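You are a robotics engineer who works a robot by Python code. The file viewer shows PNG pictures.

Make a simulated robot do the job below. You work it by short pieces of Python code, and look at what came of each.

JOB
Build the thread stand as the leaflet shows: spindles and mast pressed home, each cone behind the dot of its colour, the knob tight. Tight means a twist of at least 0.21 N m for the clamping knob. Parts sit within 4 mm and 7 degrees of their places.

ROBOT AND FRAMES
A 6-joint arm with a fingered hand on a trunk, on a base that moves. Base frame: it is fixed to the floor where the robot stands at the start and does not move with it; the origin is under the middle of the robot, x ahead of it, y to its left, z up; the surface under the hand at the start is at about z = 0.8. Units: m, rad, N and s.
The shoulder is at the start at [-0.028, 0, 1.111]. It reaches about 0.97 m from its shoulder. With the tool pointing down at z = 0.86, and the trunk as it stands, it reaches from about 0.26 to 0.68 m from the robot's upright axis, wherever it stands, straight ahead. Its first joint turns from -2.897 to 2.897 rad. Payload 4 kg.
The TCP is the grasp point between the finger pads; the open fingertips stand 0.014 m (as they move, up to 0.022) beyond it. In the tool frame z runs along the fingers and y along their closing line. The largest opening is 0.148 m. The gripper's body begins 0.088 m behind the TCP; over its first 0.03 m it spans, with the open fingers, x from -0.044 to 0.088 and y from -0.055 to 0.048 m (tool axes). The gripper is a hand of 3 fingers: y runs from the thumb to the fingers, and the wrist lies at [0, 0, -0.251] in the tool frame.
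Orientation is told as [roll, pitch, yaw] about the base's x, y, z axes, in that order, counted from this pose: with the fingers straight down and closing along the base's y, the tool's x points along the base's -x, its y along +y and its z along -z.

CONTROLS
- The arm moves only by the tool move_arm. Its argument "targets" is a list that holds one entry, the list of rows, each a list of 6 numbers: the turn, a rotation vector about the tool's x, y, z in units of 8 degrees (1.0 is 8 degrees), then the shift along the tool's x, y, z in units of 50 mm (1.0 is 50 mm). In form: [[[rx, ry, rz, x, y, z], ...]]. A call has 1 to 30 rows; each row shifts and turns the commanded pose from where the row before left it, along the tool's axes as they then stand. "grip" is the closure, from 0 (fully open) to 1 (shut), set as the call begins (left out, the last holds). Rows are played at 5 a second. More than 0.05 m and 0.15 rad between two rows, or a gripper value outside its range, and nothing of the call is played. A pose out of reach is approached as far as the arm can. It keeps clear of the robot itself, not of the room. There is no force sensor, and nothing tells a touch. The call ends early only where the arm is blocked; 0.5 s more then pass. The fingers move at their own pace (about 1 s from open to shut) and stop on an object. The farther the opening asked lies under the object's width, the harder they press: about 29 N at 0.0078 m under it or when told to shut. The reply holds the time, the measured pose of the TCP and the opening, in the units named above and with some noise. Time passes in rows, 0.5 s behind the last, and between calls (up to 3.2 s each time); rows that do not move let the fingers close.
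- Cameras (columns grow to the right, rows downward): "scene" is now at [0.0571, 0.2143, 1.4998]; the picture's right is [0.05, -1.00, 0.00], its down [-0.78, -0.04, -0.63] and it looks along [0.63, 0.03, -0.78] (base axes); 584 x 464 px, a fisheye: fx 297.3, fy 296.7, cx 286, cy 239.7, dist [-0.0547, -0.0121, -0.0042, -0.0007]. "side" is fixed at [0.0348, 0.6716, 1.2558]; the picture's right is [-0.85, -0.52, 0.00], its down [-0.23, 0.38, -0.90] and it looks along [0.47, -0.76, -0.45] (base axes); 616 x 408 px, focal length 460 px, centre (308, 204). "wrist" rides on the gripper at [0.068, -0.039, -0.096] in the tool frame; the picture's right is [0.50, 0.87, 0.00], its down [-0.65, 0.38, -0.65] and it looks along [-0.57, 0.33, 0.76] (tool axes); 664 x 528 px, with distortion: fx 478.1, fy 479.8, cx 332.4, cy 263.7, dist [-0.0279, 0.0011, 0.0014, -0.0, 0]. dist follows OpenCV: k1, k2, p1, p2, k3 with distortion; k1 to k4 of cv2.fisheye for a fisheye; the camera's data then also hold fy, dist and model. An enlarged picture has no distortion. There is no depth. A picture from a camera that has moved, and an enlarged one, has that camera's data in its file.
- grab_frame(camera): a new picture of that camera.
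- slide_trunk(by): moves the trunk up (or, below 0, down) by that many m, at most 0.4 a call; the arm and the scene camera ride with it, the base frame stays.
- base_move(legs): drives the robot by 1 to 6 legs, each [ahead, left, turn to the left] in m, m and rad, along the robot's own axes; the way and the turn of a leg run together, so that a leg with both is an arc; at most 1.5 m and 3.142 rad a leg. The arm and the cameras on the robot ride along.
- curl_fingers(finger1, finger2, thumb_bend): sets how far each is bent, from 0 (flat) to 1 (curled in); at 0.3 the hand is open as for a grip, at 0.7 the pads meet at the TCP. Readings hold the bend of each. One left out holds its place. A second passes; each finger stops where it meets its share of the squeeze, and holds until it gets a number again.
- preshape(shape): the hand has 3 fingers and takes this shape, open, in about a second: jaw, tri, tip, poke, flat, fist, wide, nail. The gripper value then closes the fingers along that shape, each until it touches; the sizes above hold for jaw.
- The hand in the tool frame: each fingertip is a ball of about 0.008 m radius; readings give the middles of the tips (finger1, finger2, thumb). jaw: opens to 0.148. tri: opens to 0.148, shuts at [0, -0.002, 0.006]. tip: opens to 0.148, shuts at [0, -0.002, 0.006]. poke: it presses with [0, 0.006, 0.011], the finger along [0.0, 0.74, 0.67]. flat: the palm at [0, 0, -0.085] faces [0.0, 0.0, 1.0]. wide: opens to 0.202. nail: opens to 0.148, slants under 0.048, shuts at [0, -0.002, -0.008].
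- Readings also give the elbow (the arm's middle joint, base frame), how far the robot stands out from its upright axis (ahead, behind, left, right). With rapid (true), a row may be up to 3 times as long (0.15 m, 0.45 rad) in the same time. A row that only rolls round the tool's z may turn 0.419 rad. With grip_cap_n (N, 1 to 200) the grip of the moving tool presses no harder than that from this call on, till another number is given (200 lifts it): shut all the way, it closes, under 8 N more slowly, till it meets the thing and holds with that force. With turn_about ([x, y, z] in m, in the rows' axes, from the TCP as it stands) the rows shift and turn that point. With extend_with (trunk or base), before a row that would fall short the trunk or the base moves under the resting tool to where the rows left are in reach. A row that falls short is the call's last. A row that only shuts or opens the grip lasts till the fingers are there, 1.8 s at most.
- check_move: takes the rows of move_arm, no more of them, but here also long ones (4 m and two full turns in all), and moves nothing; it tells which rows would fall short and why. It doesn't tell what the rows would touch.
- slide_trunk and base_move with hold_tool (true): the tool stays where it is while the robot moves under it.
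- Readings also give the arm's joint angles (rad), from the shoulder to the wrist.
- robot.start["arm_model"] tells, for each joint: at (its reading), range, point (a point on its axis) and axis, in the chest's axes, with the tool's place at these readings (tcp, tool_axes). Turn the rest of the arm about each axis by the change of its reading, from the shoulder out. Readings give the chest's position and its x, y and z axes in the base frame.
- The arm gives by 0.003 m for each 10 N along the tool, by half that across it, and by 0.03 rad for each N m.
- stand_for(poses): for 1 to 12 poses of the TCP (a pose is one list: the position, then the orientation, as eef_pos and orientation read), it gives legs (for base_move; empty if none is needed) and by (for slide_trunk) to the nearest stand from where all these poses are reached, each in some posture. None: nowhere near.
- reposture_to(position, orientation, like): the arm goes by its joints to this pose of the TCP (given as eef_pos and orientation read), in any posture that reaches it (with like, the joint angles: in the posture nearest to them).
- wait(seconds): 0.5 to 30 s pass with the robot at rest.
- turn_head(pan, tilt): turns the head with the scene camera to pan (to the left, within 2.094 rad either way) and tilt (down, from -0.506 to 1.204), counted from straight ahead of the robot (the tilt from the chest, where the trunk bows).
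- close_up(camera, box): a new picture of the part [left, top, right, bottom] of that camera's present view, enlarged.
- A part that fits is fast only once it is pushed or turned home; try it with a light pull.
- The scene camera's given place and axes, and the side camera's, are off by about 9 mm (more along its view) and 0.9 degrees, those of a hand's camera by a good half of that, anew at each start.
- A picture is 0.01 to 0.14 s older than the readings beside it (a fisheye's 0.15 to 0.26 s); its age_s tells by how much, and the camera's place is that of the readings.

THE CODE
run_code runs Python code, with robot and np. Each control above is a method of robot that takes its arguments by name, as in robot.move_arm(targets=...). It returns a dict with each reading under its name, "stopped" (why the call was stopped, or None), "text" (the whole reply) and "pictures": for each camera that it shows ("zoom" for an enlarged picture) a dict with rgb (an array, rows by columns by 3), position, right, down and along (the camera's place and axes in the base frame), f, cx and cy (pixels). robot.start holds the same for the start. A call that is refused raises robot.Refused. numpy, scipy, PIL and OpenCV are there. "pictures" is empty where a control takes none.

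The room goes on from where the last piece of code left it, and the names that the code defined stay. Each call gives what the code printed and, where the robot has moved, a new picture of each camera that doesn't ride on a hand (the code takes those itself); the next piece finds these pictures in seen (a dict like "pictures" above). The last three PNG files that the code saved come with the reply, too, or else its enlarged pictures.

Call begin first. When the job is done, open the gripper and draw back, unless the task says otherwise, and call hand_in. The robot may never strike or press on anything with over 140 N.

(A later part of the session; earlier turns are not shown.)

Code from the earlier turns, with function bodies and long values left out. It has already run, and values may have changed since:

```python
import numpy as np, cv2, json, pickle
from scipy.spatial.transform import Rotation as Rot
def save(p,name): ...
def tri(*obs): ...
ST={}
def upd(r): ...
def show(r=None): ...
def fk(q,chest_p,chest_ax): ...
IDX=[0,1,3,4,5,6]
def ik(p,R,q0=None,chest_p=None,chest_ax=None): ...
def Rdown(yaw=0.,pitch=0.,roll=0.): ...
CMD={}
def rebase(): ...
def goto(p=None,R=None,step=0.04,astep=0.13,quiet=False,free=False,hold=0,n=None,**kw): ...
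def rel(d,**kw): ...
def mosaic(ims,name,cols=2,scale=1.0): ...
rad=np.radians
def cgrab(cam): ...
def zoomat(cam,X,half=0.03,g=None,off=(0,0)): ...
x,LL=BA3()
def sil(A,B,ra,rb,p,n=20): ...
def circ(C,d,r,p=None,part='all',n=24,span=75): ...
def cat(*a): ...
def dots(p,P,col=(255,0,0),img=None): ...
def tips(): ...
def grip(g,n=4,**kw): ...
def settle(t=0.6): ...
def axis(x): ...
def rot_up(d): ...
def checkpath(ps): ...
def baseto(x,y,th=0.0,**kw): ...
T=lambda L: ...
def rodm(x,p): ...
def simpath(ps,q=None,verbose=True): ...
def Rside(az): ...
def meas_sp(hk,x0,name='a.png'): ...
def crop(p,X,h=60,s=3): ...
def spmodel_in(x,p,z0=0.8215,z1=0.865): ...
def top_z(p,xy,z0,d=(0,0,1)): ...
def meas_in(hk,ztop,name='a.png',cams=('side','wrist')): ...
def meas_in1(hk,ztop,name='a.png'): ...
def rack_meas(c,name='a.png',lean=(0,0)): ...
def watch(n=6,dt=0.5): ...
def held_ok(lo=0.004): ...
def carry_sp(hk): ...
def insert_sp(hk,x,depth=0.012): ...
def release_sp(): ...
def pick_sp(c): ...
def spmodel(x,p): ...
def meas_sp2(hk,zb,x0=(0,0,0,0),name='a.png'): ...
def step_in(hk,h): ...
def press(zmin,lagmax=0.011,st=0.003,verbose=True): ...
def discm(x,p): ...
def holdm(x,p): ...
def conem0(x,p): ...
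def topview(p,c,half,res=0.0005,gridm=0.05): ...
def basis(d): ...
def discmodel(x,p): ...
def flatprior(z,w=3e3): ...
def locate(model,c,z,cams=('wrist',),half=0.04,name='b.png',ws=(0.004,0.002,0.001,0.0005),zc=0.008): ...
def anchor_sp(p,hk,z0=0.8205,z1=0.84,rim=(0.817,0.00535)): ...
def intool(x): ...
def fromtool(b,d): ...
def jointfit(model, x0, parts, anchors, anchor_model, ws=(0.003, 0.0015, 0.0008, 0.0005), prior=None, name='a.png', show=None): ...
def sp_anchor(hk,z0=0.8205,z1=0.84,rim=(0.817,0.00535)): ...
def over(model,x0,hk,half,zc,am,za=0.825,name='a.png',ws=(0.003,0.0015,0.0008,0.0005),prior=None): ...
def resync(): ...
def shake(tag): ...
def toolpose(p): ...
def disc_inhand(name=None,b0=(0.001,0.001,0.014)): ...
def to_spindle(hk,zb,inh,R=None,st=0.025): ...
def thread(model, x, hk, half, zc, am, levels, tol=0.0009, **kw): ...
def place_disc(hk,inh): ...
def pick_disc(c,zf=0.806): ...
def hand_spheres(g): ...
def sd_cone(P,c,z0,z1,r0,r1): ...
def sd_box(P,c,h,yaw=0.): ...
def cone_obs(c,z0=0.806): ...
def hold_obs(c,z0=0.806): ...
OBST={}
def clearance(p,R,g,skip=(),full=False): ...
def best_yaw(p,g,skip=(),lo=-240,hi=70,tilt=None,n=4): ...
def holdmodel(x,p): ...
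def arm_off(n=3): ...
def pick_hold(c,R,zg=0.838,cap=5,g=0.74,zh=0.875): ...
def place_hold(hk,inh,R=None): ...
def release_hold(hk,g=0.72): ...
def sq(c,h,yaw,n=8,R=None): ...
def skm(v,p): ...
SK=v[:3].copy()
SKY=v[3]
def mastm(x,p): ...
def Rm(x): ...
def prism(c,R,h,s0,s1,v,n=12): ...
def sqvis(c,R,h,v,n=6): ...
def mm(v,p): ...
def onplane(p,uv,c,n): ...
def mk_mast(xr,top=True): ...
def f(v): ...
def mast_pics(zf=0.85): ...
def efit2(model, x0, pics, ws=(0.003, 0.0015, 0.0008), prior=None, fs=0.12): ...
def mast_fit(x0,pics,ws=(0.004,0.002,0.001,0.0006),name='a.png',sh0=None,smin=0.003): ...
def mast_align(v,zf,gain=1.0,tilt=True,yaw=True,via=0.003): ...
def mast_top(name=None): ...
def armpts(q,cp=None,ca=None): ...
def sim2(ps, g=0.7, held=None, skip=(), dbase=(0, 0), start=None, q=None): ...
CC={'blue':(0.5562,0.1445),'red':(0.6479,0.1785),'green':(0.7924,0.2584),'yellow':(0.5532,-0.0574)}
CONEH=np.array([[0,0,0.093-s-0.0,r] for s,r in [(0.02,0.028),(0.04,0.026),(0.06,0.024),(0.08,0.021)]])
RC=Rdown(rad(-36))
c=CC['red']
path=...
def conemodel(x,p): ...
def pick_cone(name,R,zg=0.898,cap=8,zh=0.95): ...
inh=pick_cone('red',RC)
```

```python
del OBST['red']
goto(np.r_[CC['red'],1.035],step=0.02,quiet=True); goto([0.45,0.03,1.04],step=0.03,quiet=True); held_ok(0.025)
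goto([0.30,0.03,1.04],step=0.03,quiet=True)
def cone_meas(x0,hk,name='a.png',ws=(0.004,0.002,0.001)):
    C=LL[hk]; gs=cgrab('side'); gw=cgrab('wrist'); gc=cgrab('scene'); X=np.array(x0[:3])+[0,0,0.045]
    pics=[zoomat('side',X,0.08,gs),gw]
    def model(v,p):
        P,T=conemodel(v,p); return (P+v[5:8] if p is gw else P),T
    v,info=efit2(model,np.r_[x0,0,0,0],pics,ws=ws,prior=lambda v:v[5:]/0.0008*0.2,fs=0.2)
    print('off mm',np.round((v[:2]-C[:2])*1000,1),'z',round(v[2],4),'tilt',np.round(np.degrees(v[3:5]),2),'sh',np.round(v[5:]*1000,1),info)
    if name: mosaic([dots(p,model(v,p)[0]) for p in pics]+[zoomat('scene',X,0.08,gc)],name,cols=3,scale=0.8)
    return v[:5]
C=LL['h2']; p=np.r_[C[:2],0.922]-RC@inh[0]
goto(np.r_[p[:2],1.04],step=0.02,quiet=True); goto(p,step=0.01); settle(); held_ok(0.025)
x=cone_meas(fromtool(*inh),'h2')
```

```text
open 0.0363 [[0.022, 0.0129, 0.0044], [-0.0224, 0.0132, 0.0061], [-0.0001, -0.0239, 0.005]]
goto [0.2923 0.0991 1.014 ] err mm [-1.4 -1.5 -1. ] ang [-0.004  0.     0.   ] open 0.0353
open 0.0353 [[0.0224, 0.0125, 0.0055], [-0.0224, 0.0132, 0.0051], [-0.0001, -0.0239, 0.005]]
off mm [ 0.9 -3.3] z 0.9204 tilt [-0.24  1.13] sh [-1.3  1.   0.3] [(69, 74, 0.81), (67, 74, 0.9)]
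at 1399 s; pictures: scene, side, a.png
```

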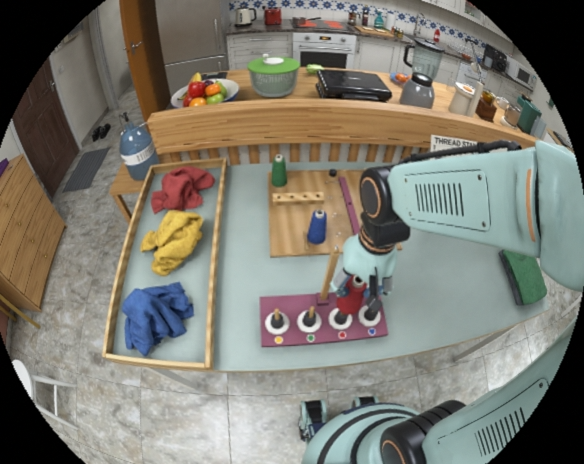

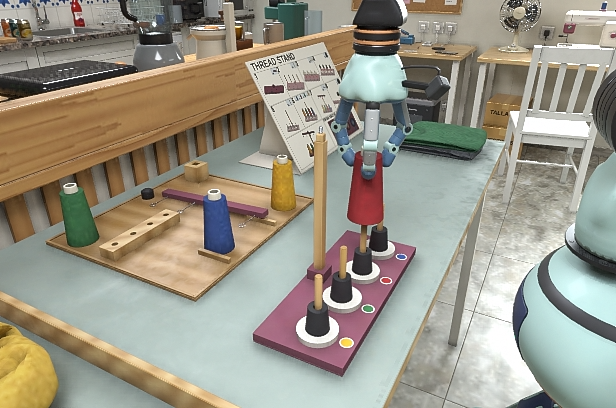

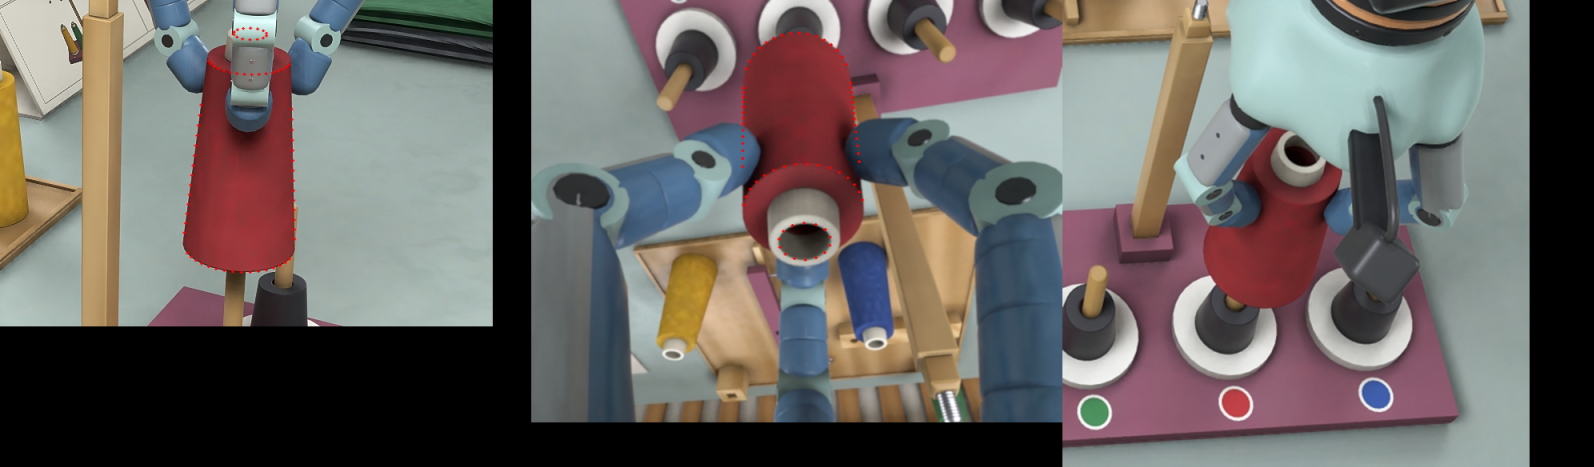

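```python
def cone_down(x,hk,levels=(0.90,0.867,0.845,0.832)):
    C=LL[hk]
    for zl in levels:
        B,d=axis(x); e=x[:2]-C[:2]; t=np.degrees(np.linalg.norm(x[3:5]))>0.6 and x[2]>0.86
        gain=1.0 if x[2]>0.86 else 0.6
        dR=rot_up(d) if t else np.eye(3); tgt=np.r_[x[:2]-e*gain,zl]; p=tgt+dR@(CMD['p']-B); R=dR@CMD['R']
        goto(np.r_[p[:2],CMD['p'][2]-0.002],R,quiet=True); goto(p,R,step=0.006,quiet=True); settle()
        x=cone_meas(np.r_[tgt,[0,0] if t else x[3:5]],hk,ws=(0.003,0.0015,0.001))
        if x[2]-zl>0.003: print('did not follow'); return x,False
        if np.linalg.norm(x[:2]-C[:2])>0.0025 and zl<0.88: print('off centre'); return x,False
    return x,True
x,ok=cone_down(x,'h2'); held_ok(0.025); print(ok)
```

```text
off mm [ 1.  -0.5] z 0.8997 tilt [-0.33  0.19] sh [-1.4  0.7  0.3] [(69, 74, 0.87), (66, 74, 0.91)]
off mm [-1.3  2.7] z 0.8669 tilt [ 0.3  -1.49] sh [-0.7 -0.2  0.6] [(70, 74, 0.77), (67, 74, 0.93)]
off centre
open 0.0361 [[0.0222, 0.0122, 0.0058], [-0.0226, 0.0131, 0.0063], [-0.0001, -0.0239, 0.005]]
False
at 1404 s; pictures: scene, side, a.png
```

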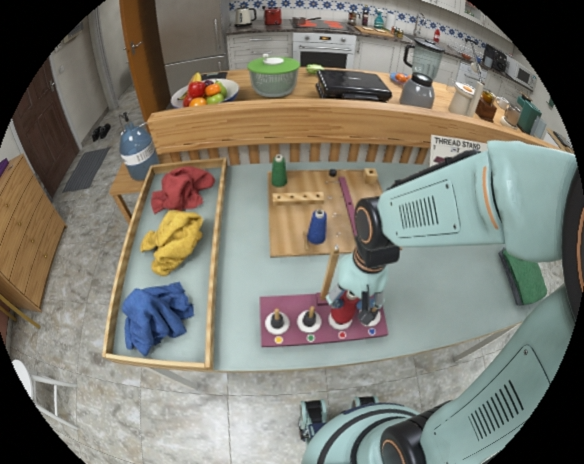

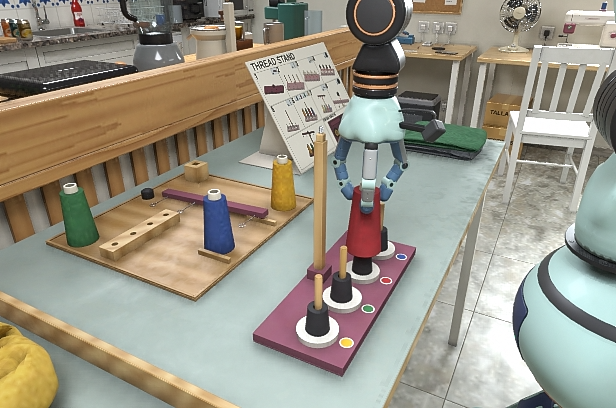

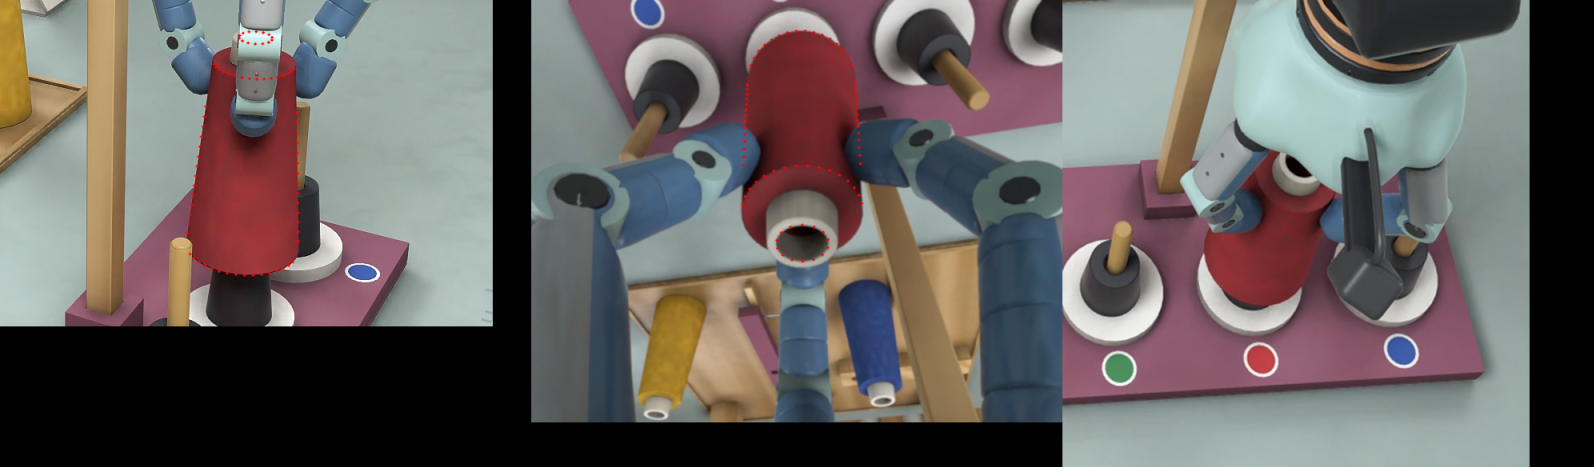

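```python
for k in range(3):
    settle(0.7); x=cone_meas(x,'h2',name=None,ws=(0.003,0.0015,0.001))
```

```text
off mm [-1.4  2.9] z 0.867 tilt [ 0.29 -1.52] sh [-0.7 -0.3  0.5] [(70, 74, 0.77), (67, 74, 0.91)]
off mm [-1.4  2.8] z 0.867 tilt [ 0.3  -1.51] sh [-0.7 -0.2  0.5] [(70, 74, 0.8), (67, 74, 0.91)]
off mm [-1.4  2.9] z 0.8671 tilt [ 0.29 -1.51] sh [-0.6 -0.3  0.5] [(69, 74, 0.83), (66, 74, 0.94)]
at 1406 s; pictures: scene, side, 2476_zoom.png, 2481_zoom.png, 2486_zoom.png
```

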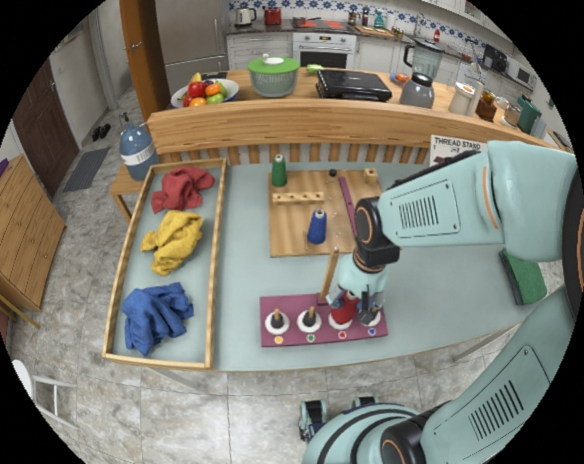

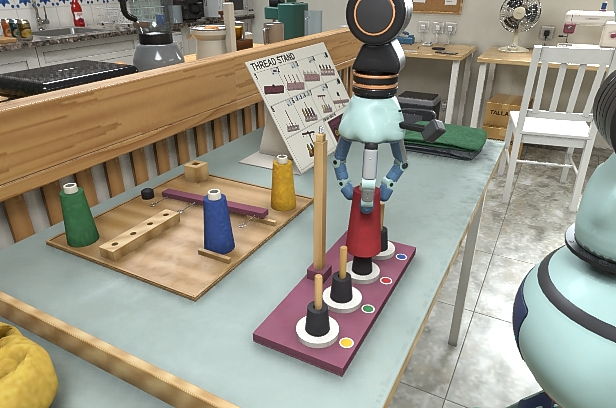

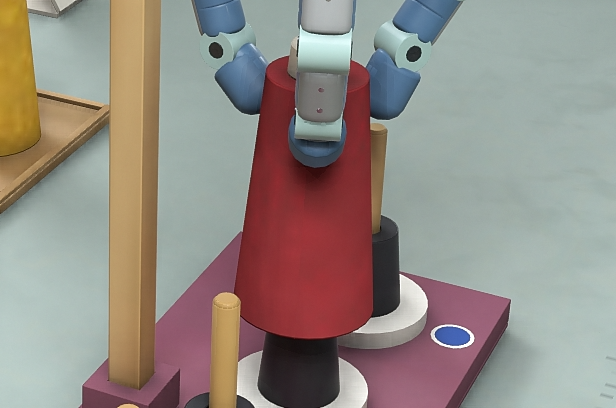

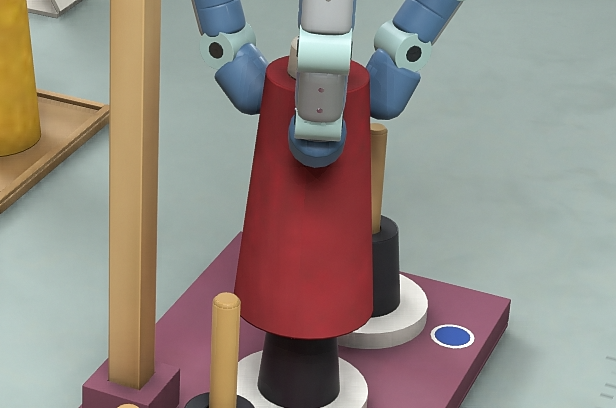

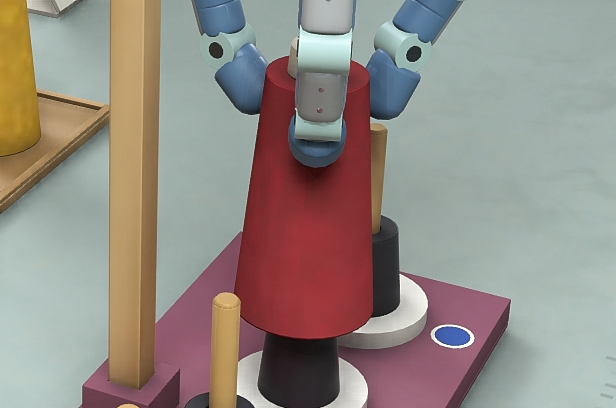

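```python
x,ok=cone_down(x,'h2',levels=(0.863,0.848,0.833)); held_ok(0.025); print(ok)
```

```text
off mm [-0.3 -1.8] z 0.8631 tilt [0.03 0.49] sh [-1.1 -0.2  0.2] [(69, 74, 0.8), (67, 74, 0.91)]
off mm [-0.2  0.3] z 0.8486 tilt [0.09 0.44] sh [-0.2  0.9  0.4] [(70, 74, 0.67), (67, 74, 0.91)]
off mm [ 0.6 -0.8] z 0.8324 tilt [0.02 0.5 ] sh [-0.2  1.3  0.7] [(66, 74, 0.67), (67, 74, 0.9)]
open 0.0356 [[0.0227, 0.0141, 0.0056], [-0.0226, 0.0131, 0.0063], [-0.0001, -0.0239, 0.005]]
True
at 1413 s; pictures: scene, side, a.png
```

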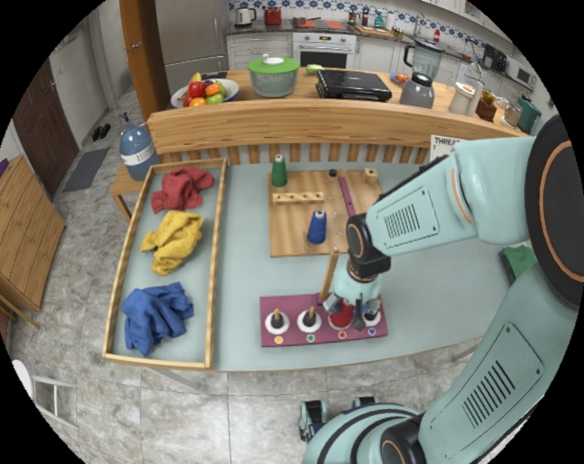

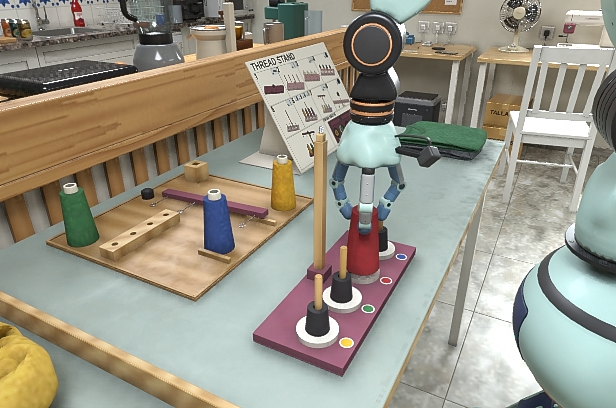

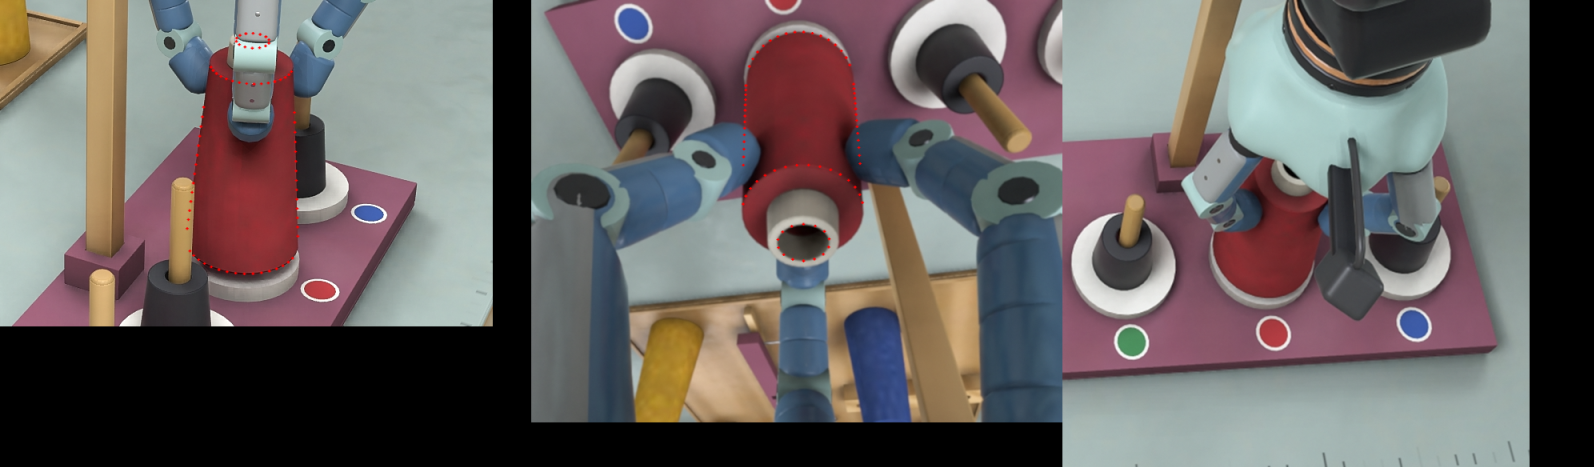

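```python
def cone_release(x,hk):
    C=LL[hk]; rel([0,0,0.8245-x[2]],step=0.003,quiet=True); settle()
    x=cone_meas(np.r_[x[:2],0.825,x[3:5]],hk,name=None,ws=(0.003,0.0015,0.001))
    grip(0.66,5); rel([0,0,0.05],step=0.012,quiet=True); goto(np.r_[CMD['p'][:2],1.11],step=0.025,quiet=True); settle()
    pics=[zoomat('side',np.r_[C[:2],0.875],0.08)]
    x,info=efit2(conemodel,np.r_[C[:2],0.825,0,0],pics,ws=(0.003,0.0015,0.001),prior=lambda v:[(v[0]-C[0])*500,(v[1]-C[1])*500,v[3]*30,v[4]*30]); print('seated',np.round((x[:2]-C[:2])*1000,1),round(x[2],4),np.round(np.degrees(x[3:]),2),info)
    save(dots(pics[0],conemodel(x,pics[0])[0]),'b.png'); OBST['c'+hk]=cone_obs(C,0.825)
cone_release(x,'h2')
c=CC['green']
for db,pit in [((0.078,0.22),8),((0.078,0.22),10)]:
    T_=Rot.from_euler('y',-rad(pit)).as_matrix(); RG=T_@Rdown(rad(-40))
    sim2([([0.68,0.26,1.0],RG),([0.785,0.258,0.96],RG),(np.r_[c,0.899],RG),([0.785,0.258,0.94],RG),([0.70,0.258,1.04],RG)],0.6,None,('green',),dbase=db,start=(np.array([0.55,0.26,1.11]),RC))
```

```text
off mm [0.2 0.8] z 0.826 tilt [-0.01  0.46] sh [0.2 0.1 0.3] [(63, 74, 0.71), (67, 74, 0.93)]
grip 0.66 open 0.05 bend [0.56, 0.56, 0.56] tips [[0.0297, 0.0166, 0.0065], [-0.0297, 0.017, 0.0054], [-0.0001, -0.0326, 0.0064]]
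seated [0.8 0.3] 0.8243 [-0.02  0.09] [(71, 74, 0.9)]
[0.68 0.26 1.  ] q [-0.01  0.56  1.34 -0.    0.96 -0.86] err 0.0 hand (130.4, 'blue') arm (182, 'mast') held 
[0.785 0.258 0.96 ] q [-0.    0.99  0.63 -0.    1.24 -0.87] err 0.0 hand (78.8, 'fence') arm (101, 'mast') held 
[0.792 0.258 0.899] q [-0.    1.09  0.61 -0.    1.17 -0.87] err 0.0 hand (71.4, 'fence') arm (81, 'mast') held 
[0.785 0.258 0.94 ] q [-0.    1.    0.66 -0.    1.2  -0.87] err 0.0 hand (75.1, 'fence') arm (90, 'mast') held 
[0.7   0.258 1.04 ] q [-0.    0.58  1.18 -0.    1.1  -0.86] err 0.0 hand (92.9, 'fence') arm (117, 'mast') held 
[0.68 0.26 1.  ] q [-0.01  0.54  1.38 -0.    0.9  -0.86] err 0.0 hand (130.0, 'blue') arm (186, 'mast') held 
[0.785 0.258 0.96 ] q [-0.    0.94  0.73 -0.    1.15 -0.87] err 0.0 hand (80.7, 'fence') arm (111, 'mast') held 
[0.792 0.258 0.899] q [-0.    1.03  0.71 -0.    1.07 -0.87] err 0.0 hand (71.7, 'rack') arm (91, 'mast') held 
[0.785 0.258 0.94 ] q [-0.    0.95  0.76 -0.    1.11 -0.87] err 0.0 hand (77.0, 'fence') arm (100, 'mast') held 
[0.7   0.258 1.04 ] q [-0.    0.56  1.23 -0.    1.04 -0.86] err 0.0 hand (94.9, 'fence') arm (124, 'mast') held
at 1420 s; pictures: scene, side, b.png
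```

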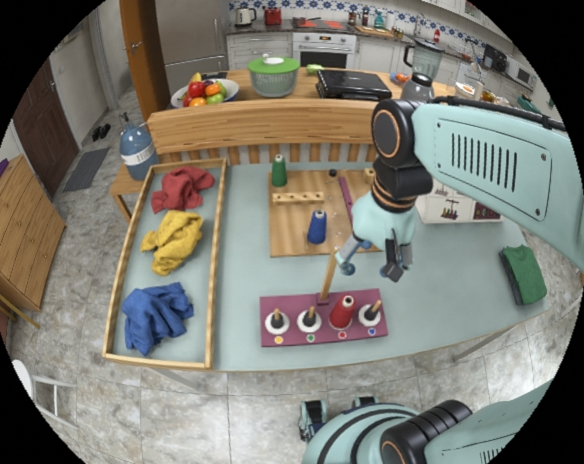

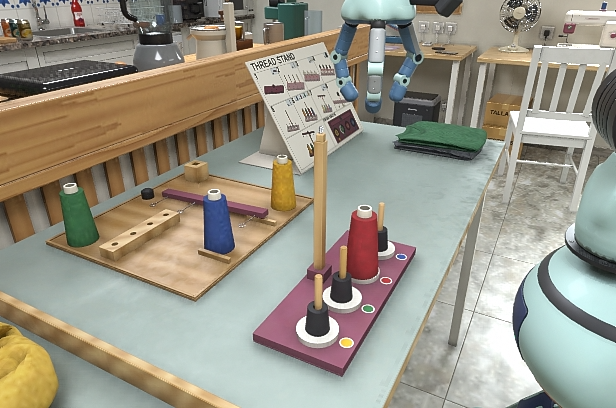

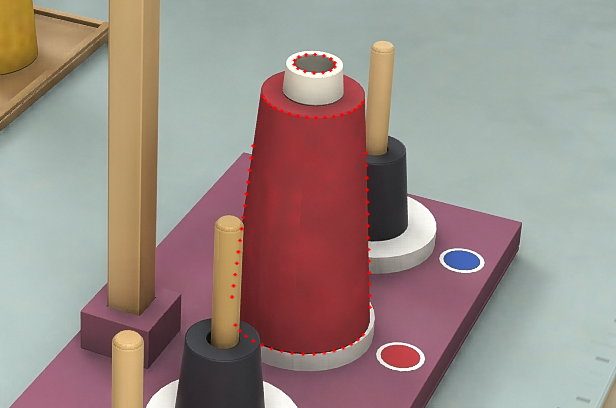

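```python
RC=Rdown(rad(4)); c=CC['blue']; C=LL['h3']
path=[([0.32,0.02,1.11],RC),([0.50,0.06,1.06],RC),([c[0],c[1],0.99],RC),([c[0],c[1],0.899],RC),([c[0],c[1],1.04],RC),([0.45,0.02,1.04],RC),(np.r_[C[:2],1.04],RC),(np.r_[C[:2],0.918],RC)]
sim2(path,0.62,None,skip=('blue','sh3'))
grip(0.6,2,grip_cap_n=10)
for p,R in path[:3]: goto(p,R,quiet=True)
inh=pick_cone('blue',RC); del OBST['blue']
for p,R in path[4:7]: goto(p,R,step=0.025,quiet=True)
p=np.r_[C[:2],0.922]-RC@inh[0]; goto(p,step=0.01); settle(); held_ok(0.025)
x=cone_meas(fromtool(*inh),'h3')
```

```text
[0.32 0.02 1.11] q [ 0.05 -0.18  2.08  0.01  1.09 -1.69] err 0.0 hand (50.8, 'mast') arm (251, 'mast') held 
[0.5  0.06 1.06] q [-0.05  0.32  1.56 -0.01  1.12 -1.58] err 0.0 hand (72.1, 'mast') arm (236, 'mast') held 
[0.556 0.144 0.99 ] q [-0.19  0.57  1.35 -0.03  1.08 -1.43] err 0.0 hand (102.5, 'mast') arm (179, 'mast') held 
[0.556 0.144 0.899] q [-0.19  0.69  1.41 -0.03  0.9  -1.43] err 0.0 hand (87.6, 'bar') arm (121, 'mast') held 
[0.556 0.144 1.04 ] q [-0.19  0.52  1.28 -0.03  1.19 -1.43] err 0.0 hand (101.9, 'bar') arm (134, 'mast') held 
[0.45 0.02 1.04] q [ 0.03  0.22  1.78  0.01  0.99 -1.67] err 0.0 hand (83.4, 'mast') arm (214, 'mast') held 
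[0.297 0.022 1.04 ] q [ 0.04 -0.14  2.27  0.01  0.87 -1.69] err 0.0 hand (72.2, 'mast') arm (201, 'mast') held 
[0.297 0.022 0.918] q [ 0.04  0.13  2.4   0.01  0.46 -1.69] err 0.0 hand (36.7, 'ch2') arm (108, 'mast') held 
grip 0.6 open 0.0584 bend [0.54, 0.54, 0.54] tips [[0.0321, 0.0192, 0.0059], [-0.0324, 0.0193, 0.0057], [-0.0006, -0.0381, 0.0057]]
off [-1.  -1.7 -0.5]
cone [0.5559 0.1448 0.806  0.0002 0.0001] [(60, 74, 0.48), (67, 74, 0.85)]
goto [0.556  0.1447 0.898 ] err mm [-0.1  0.9 -1.5] ang [-0.001 -0.002  0.004] open 0.0586
grip 1.0 open 0.0357 bend [0.61, 0.6, 0.6] tips [[0.0207, 0.0125, 0.006], [-0.0228, 0.0127, 0.006], [0.0006, -0.0271, 0.0062]]
goto [0.556  0.1447 0.913 ] err mm [ 0.1 -0.6 -0.1] ang [-0.001 -0.002  0.004] open 0.0365
open 0.0365 [[0.0207, 0.0125, 0.006], [-0.0217, 0.0118, 0.0061], [0.0006, -0.0271, 0.0062]]
goto [0.2973 0.0217 1.014 ] err mm [-1.5  1.2  1. ] ang [-0.001 -0.002  0.004] open 0.0
open 0.0 [[0.0059, 0.0031, 0.0073], [-0.0061, 0.004, 0.0068], [-0.0007, -0.0069, 0.0052]]
off mm [-1.9  0.9] z 0.9231 tilt [-1.76 -1.07] sh [1.1 0.1 0.8] [(27, 74, 0.56), (44, 74, 0.43)]
at 1443 s; pictures: scene, side, b.png, a.png
```

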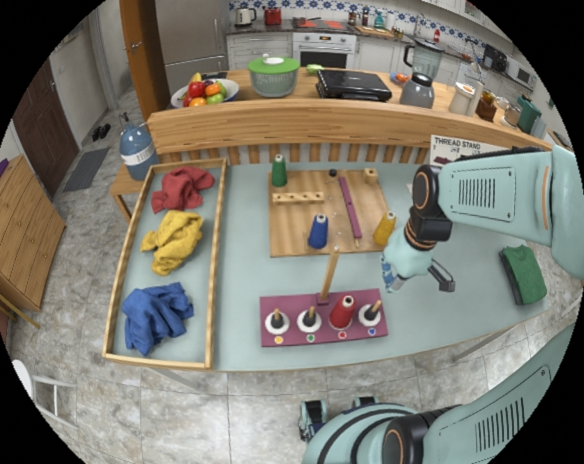

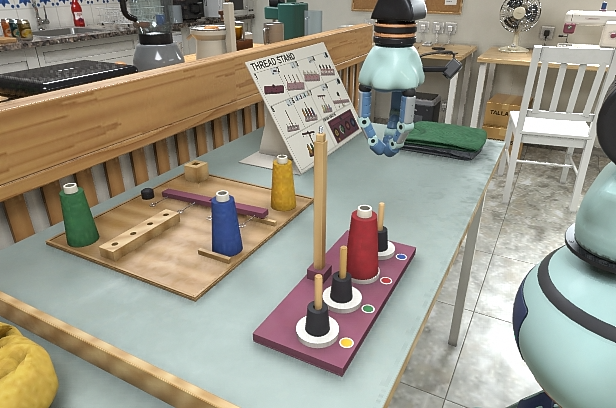

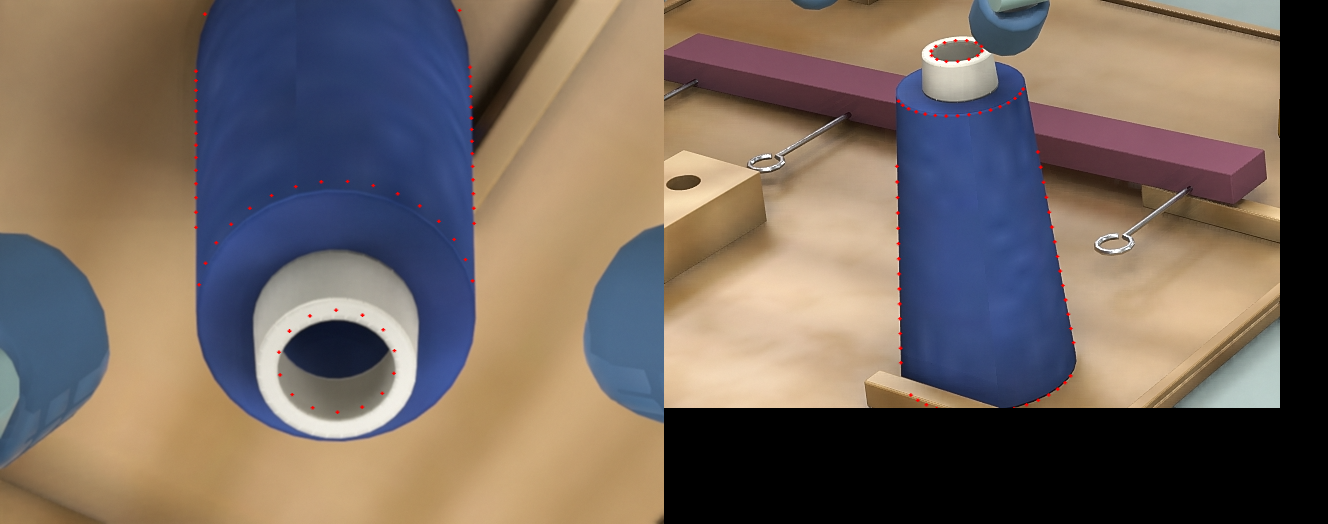

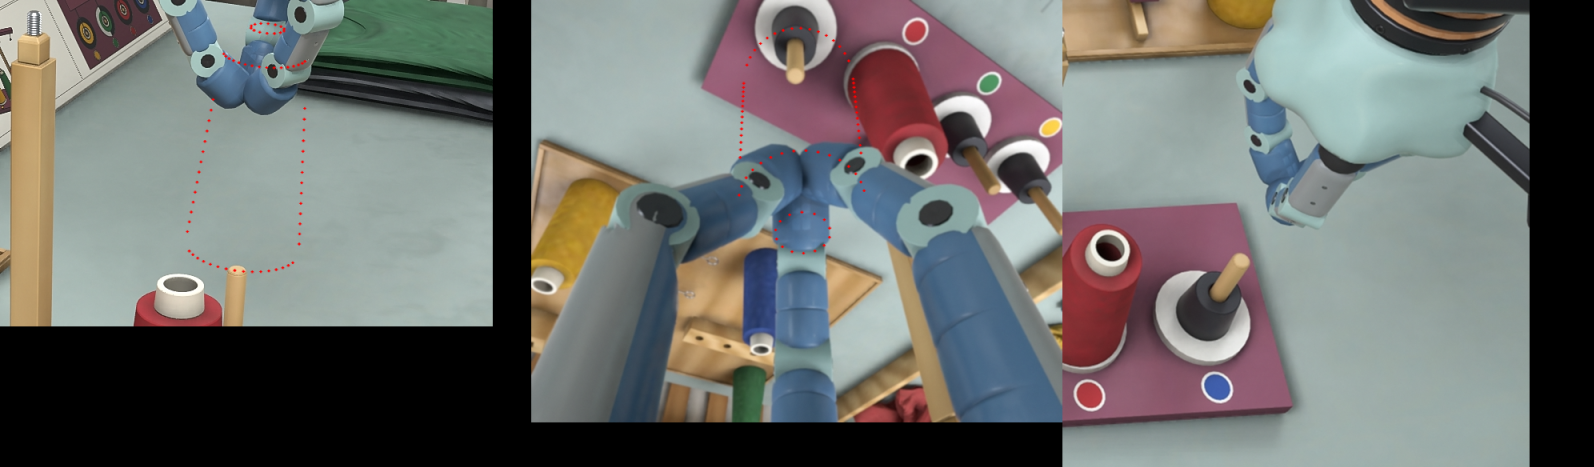

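```python
gs=cgrab('side'); gc=cgrab('scene')
X=tri((gs,(223,195)),(gc,(323.5,216)))[0]; print(X)
a=zoomat('side',[0.55,0.12,0.85],0.1,gs); b=zoomat('scene',[0.56,0.1,0.83],0.12,gc)
x,info=efit2(conemodel,np.r_[X[:2],0.806,0,0],[a,b],ws=(0.006,0.004,0.002,0.001),prior=lambda v:[(v[2]-0.806)*300,v[3]*3,v[4]*3],fs=0.2); print(x,info)
mosaic([dots(p,conemodel(x,p)[0]) for p in (a,b)],'a.png')
print(ST['r']['text'])
```

```text
[0.5468 0.1351 0.9109]
[ 0.5401  0.1416  0.8058 -0.0027  0.0019] [(74, 74, 0.91), (74, 74, 0.97)]
t: 1442.8
eef_pos: [0.2959, 0.0229, 1.0146]
orientation: [-0.001, -0.002, 0.074]
opening: 0.0
shape: tri
bend: [0.7, 0.7, 0.7]
fingertips: [[0.0059, 0.0031, 0.0073], [-0.0061, 0.004, 0.0068], [-0.0007, -0.0069, 0.0052]]
joint angles: [0.038, -0.091, 0.0, 2.309, 0.009, 0.778, -1.684]
elbow: [0.0248, 0.0322, 1.4853]
trunk travel left (down, up): [-0.263, 0.054]
robot x, y, heading: [-0.0079, 0.0339, -0.001]
stands out: [0.351, 0.286, 0.335, 0.26]
chest position: [-0.0592, 0.0336, 1.1159]
chest axes: [[0.9896, 0.0024, -0.1438], [-0.0025, 1.0, 0.0], [0.1438, 0.0004, 0.9896]]
head pan, tilt: [0.0, 0.951]
at 1443 s; pictures: a.png
```

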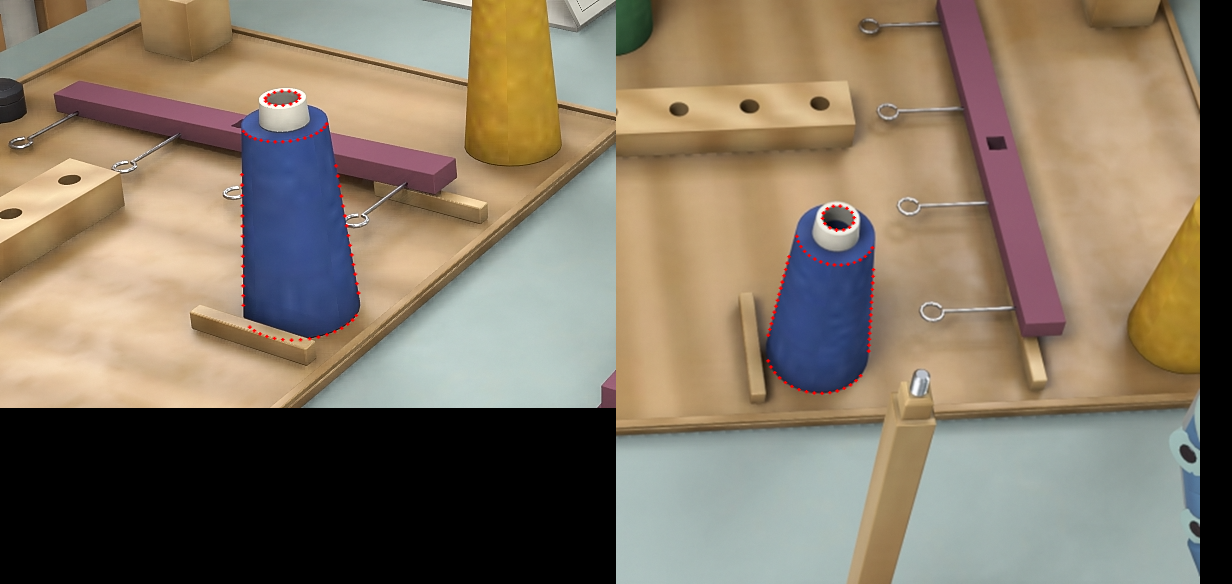

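```python
CC['blue']=tuple(x[:2]); OBST['blue']=cone_obs(x[:2]); c=np.array(CC['blue'])
goto([0.30,0.02,1.06],quiet=True); grip(0.58,5,grip_cap_n=10)
goto([0.48,0.04,1.05],quiet=True); goto(np.r_[c,0.99],quiet=True)
inh=pick_cone('blue',RC,zg=0.885,cap=8); rel([0,0,-0.005],quiet=True); settle()
def cone_z(x0,tag=''):
    gs=cgrab('side'); gw=cgrab('wrist'); pics=[zoomat('side',np.array(x0[:3])+[0,0,0.055],0.08,gs),gw]
    def model(v,p):
        P,T=conemodel(v,p); return (P+v[5:8] if p is gw else P),T
    v,info=efit2(model,np.r_[x0,0,0,0],pics,ws=(0.004,0.002,0.001),prior=lambda v:v[5:]/0.0008*0.2,fs=0.2)
    B,d=axis(v); b=ST['R'].T@(B+v[5:8]-ST['p']); print(tag,'t',ST['r']['t'],'bottom in tool mm',np.round(b*1000,1),'tilt',np.round(np.degrees(v[3:5]),1),ST['r']['fingertips'],info)
    return v[:5]
x=cone_z(fromtool(*inh),'start')
for k in range(3):
    settle(1.5); x=cone_z(x,'rest')
for k in range(3):
    rel([0,0,0.012],step=0.025,quiet=True); rel([0,0,-0.012],step=0.025,quiet=True); settle(); x=cone_z(x,'bob')
```

```text
grip 0.58 open 0.0623 bend [0.53, 0.53, 0.53] tips [[0.0343, 0.019, 0.006], [-0.0344, 0.0203, 0.0053], [0.0002, -0.0388, 0.0055]]
off [-0.9 -0.7 -0.1]
cone [ 0.5404  0.1413  0.806  -0.      0.0005] [(52, 74, 0.56), (67, 74, 0.55)]
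goto [0.5402 0.1415 0.885 ] err mm [0.1 1.2 0.9] ang [0.001 0.    0.003] open 0.0623
grip 1.0 open 0.037 bend [0.6, 0.59, 0.61] tips [[0.0229, 0.0143, 0.0058], [-0.0252, 0.0136, 0.0061], [0.0002, -0.0246, 0.0053]]
goto [0.5402 0.1415 0.9   ] err mm [-0.4  2.6  1.3] ang [0.001 0.    0.003] open 0.0369
open 0.0369 [[0.0235, 0.0128, 0.0062], [-0.0238, 0.0136, 0.0053], [-0.0004, -0.0239, 0.0066]]
start t 1460.7 bottom in tool mm [-0.2  2.8 79.7] tilt [-0.5 -0.7] [[0.0235, 0.0128, 0.0062], [-0.0238, 0.0136, 0.0053], [-0.0004, -0.0239, 0.0066]] [(72, 74, 0.75), (66, 74, 0.92)]
rest t 1462.2 bottom in tool mm [-0.4  2.9 79.8] tilt [-0.4 -0.7] [[0.0234, 0.0142, 0.0063], [-0.0238, 0.0136, 0.0053], [-0.0004, -0.0239, 0.0066]] [(71, 74, 0.75), (66, 74, 0.92)]
rest t 1463.7 bottom in tool mm [-0.3  2.9 79.7] tilt [-0.5 -0.9] [[0.0236, 0.0128, 0.0067], [-0.0238, 0.0136, 0.0053], [-0.0004, -0.0239, 0.0066]] [(72, 74, 0.75), (66, 74, 0.94)]
rest t 1465.2 bottom in tool mm [-0.3  3.  79.7] tilt [-0.5 -0.9] [[0.0236, 0.0128, 0.0067], [-0.0238, 0.0136, 0.0053], [-0.0004, -0.0239, 0.0066]] [(72, 74, 0.75), (66, 74, 0.94)]
bob t 1466.8 bottom in tool mm [-0.2  2.  80.9] tilt [-0.5 -0.9] [[0.0236, 0.0128, 0.0067], [-0.0238, 0.0136, 0.0053], [-0.0004, -0.0239, 0.0066]] [(72, 74, 0.75), (66, 74, 0.94)]
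bob t 1468.7 bottom in tool mm [-2.1  3.7 80.1] tilt [-1.2 -1.1] [[0.0236, 0.0128, 0.0067], [-0.0238, 0.0136, 0.0053], [-0.0004, -0.0239, 0.0066]] [(72, 74, 0.76), (65, 74, 0.92)]
bob t 1470.4 bottom in tool mm [-1.4  3.6 79.4] tilt [-1.1 -1.2] [[0.0236, 0.0128, 0.0067], [-0.0238, 0.0136, 0.0053], [-0.0004, -0.0239, 0.0066]] [(72, 74, 0.76), (65, 74, 0.92)]
at 1470 s; pictures: scene, side, b.png
```

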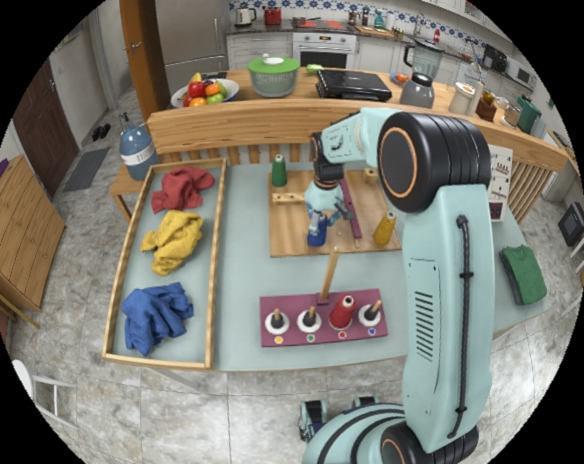

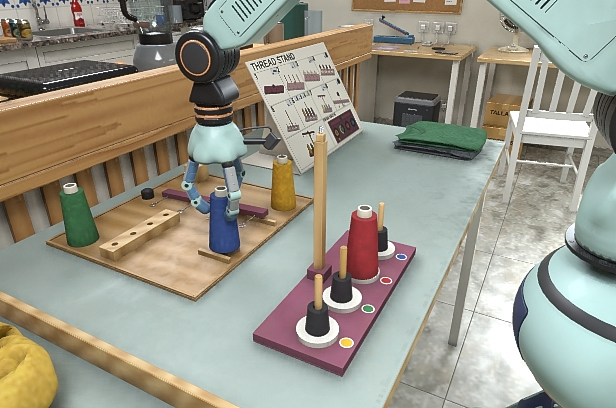

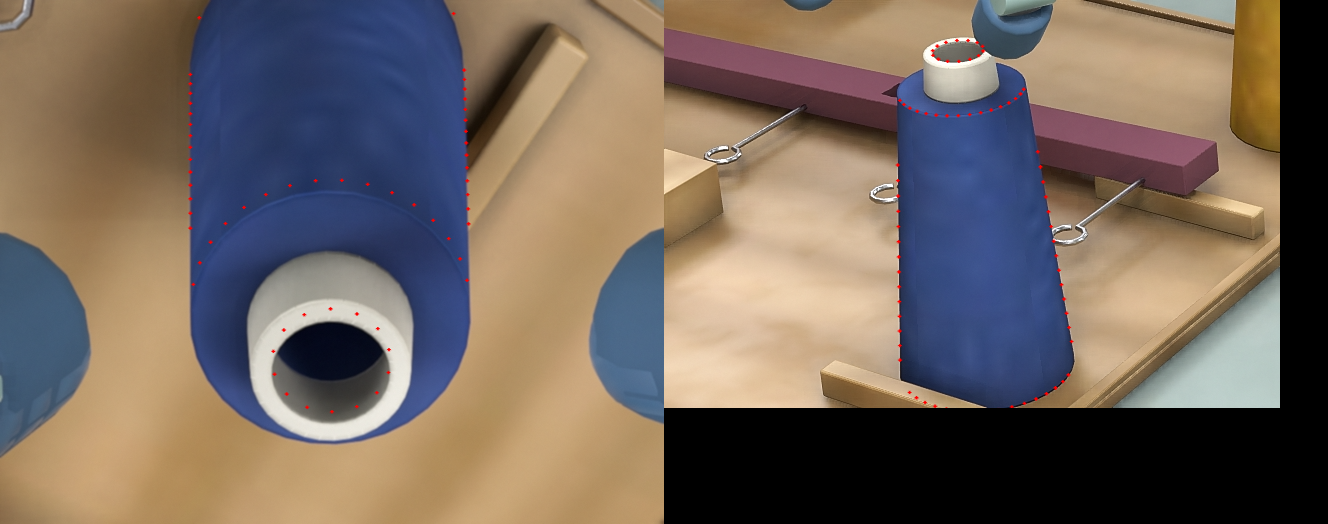

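```python
def carry(ps,step=0.012,lo=0.025,**kw):
    for p in ps:
        R=None
        if isinstance(p,tuple): p,R=p
        goto(p,R,step=step,astep=0.06,quiet=True,**kw); print(np.round(p,3),ST['r']['opening'],ST['r']['fingertips'])
        if ST['r']['opening']<lo or ST['r']['stopped']: print('LOST or STOPPED'); return False
    return True
del OBST['blue']; inh=intool(x); C=LL['h3']; p=np.r_[C[:2],0.922]-RC@inh[0]
ok=carry([np.r_[c,0.915],[0.46,0.13,0.915],[0.425,0.022,0.915],[0.425,0.022,p[2]],p])
if ok: settle(); x=cone_meas(fromtool(*inh),'h3')
```

```text
[0.54  0.142 0.915] 0.0368 [[0.0236, 0.0128, 0.0067], [-0.0238, 0.0136, 0.0053], [-0.0004, -0.0239, 0.0066]]
[0.46  0.13  0.915] 0.0363 [[0.0232, 0.0141, 0.0059], [-0.0238, 0.0136, 0.0053], [-0.0004, -0.0239, 0.0066]]
[0.425 0.022 0.915] 0.0363 [[0.0232, 0.0141, 0.0059], [-0.0238, 0.0136, 0.0053], [-0.0004, -0.0239, 0.0066]]
[0.425 0.022 1.002] 0.0367 [[0.0227, 0.0129, 0.0057], [-0.0244, 0.0146, 0.0051], [-0.0004, -0.0239, 0.0066]]
[0.296 0.019 1.002] 0.0364 [[0.0224, 0.0146, 0.0064], [-0.023, 0.0133, 0.0052], [-0.0004, -0.0239, 0.0066]]
off mm [0.9 0.4] z 0.9211 tilt [-0.33 -0.43] sh [-0.2  0.4  0.7] [(72, 74, 0.92), (64, 74, 0.94)]
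at 1481 s; pictures: scene, side, a.png
```

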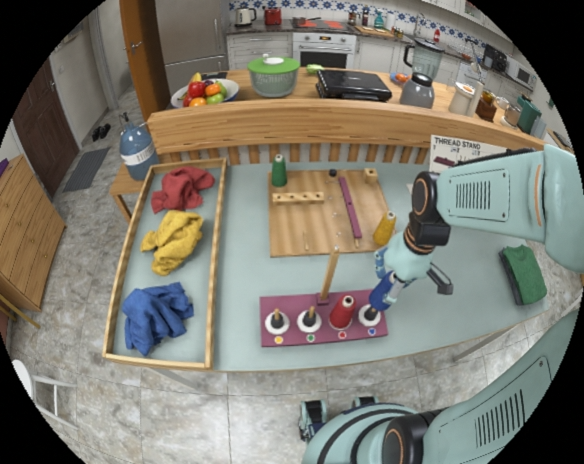

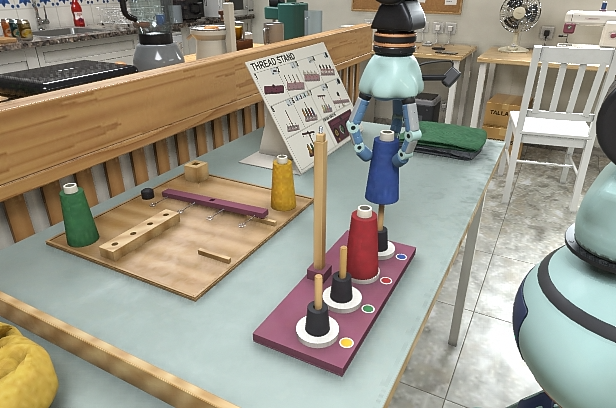

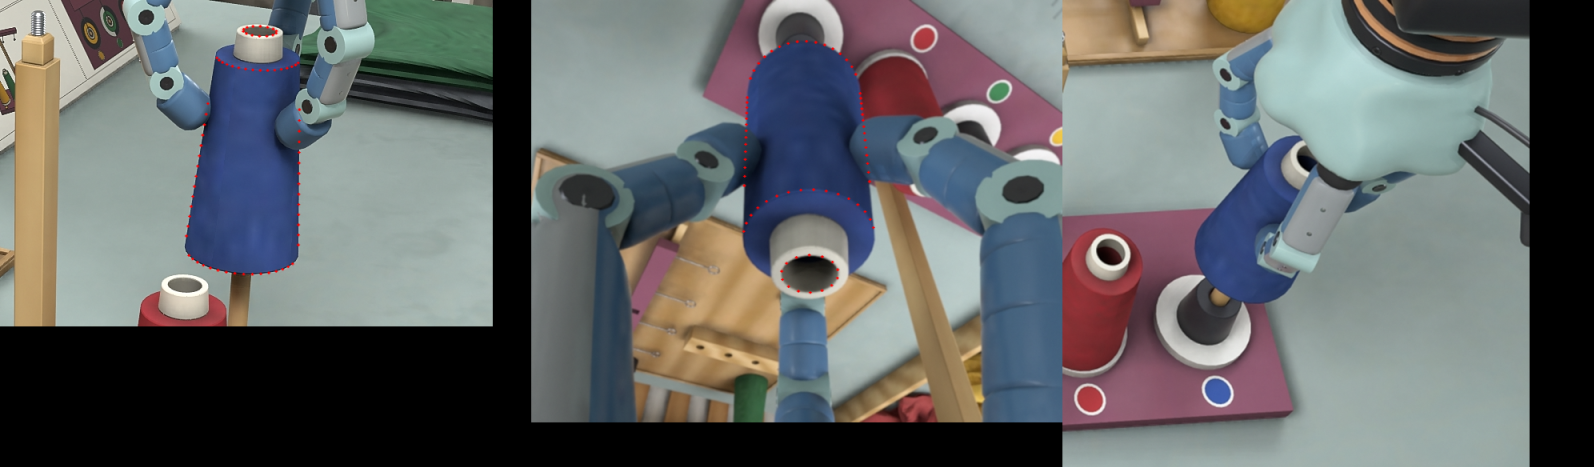

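```python
x,ok=cone_down(x,'h3',levels=(0.895,0.866,0.85,0.833)); print(ok)
if ok: cone_release(x,'h3')
```

```text
off mm [-0.5  0.6] z 0.8955 tilt [-0.35 -0.53] sh [-0.7  0.7 -0.4] [(68, 74, 0.85), (65, 74, 0.92)]
off mm [1.7 0.3] z 0.8656 tilt [-1.32 -0.58] sh [ 0.4  0.4 -0.3] [(61, 74, 0.84), (64, 74, 0.92)]
off mm [-0.8 -1. ] z 0.8499 tilt [0.69 0.35] sh [-1.6  0.4  0.3] [(59, 74, 0.75), (66, 74, 0.92)]
off mm [-1.8  0.5] z 0.8331 tilt [1.72 0.43] sh [-1.8 -0.   0.9] [(56, 74, 0.8), (65, 74, 0.91)]
True
off mm [-2.   0.4] z 0.8254 tilt [1.06 0.31] sh [-0.3 -0.2 -0.4] [(55, 74, 0.84), (65, 74, 0.91)]
grip 0.66 open 0.0497 bend [0.56, 0.57, 0.57] tips [[0.0292, 0.0179, 0.0062], [-0.028, 0.0166, 0.0055], [-0.0001, -0.0329, 0.0062]]
seated [-0.5 -0.3] 0.8243 [-0.14 -0.01] [(55, 74, 0.95)]
at 1497 s; pictures: scene, side, a.png, b.png
```

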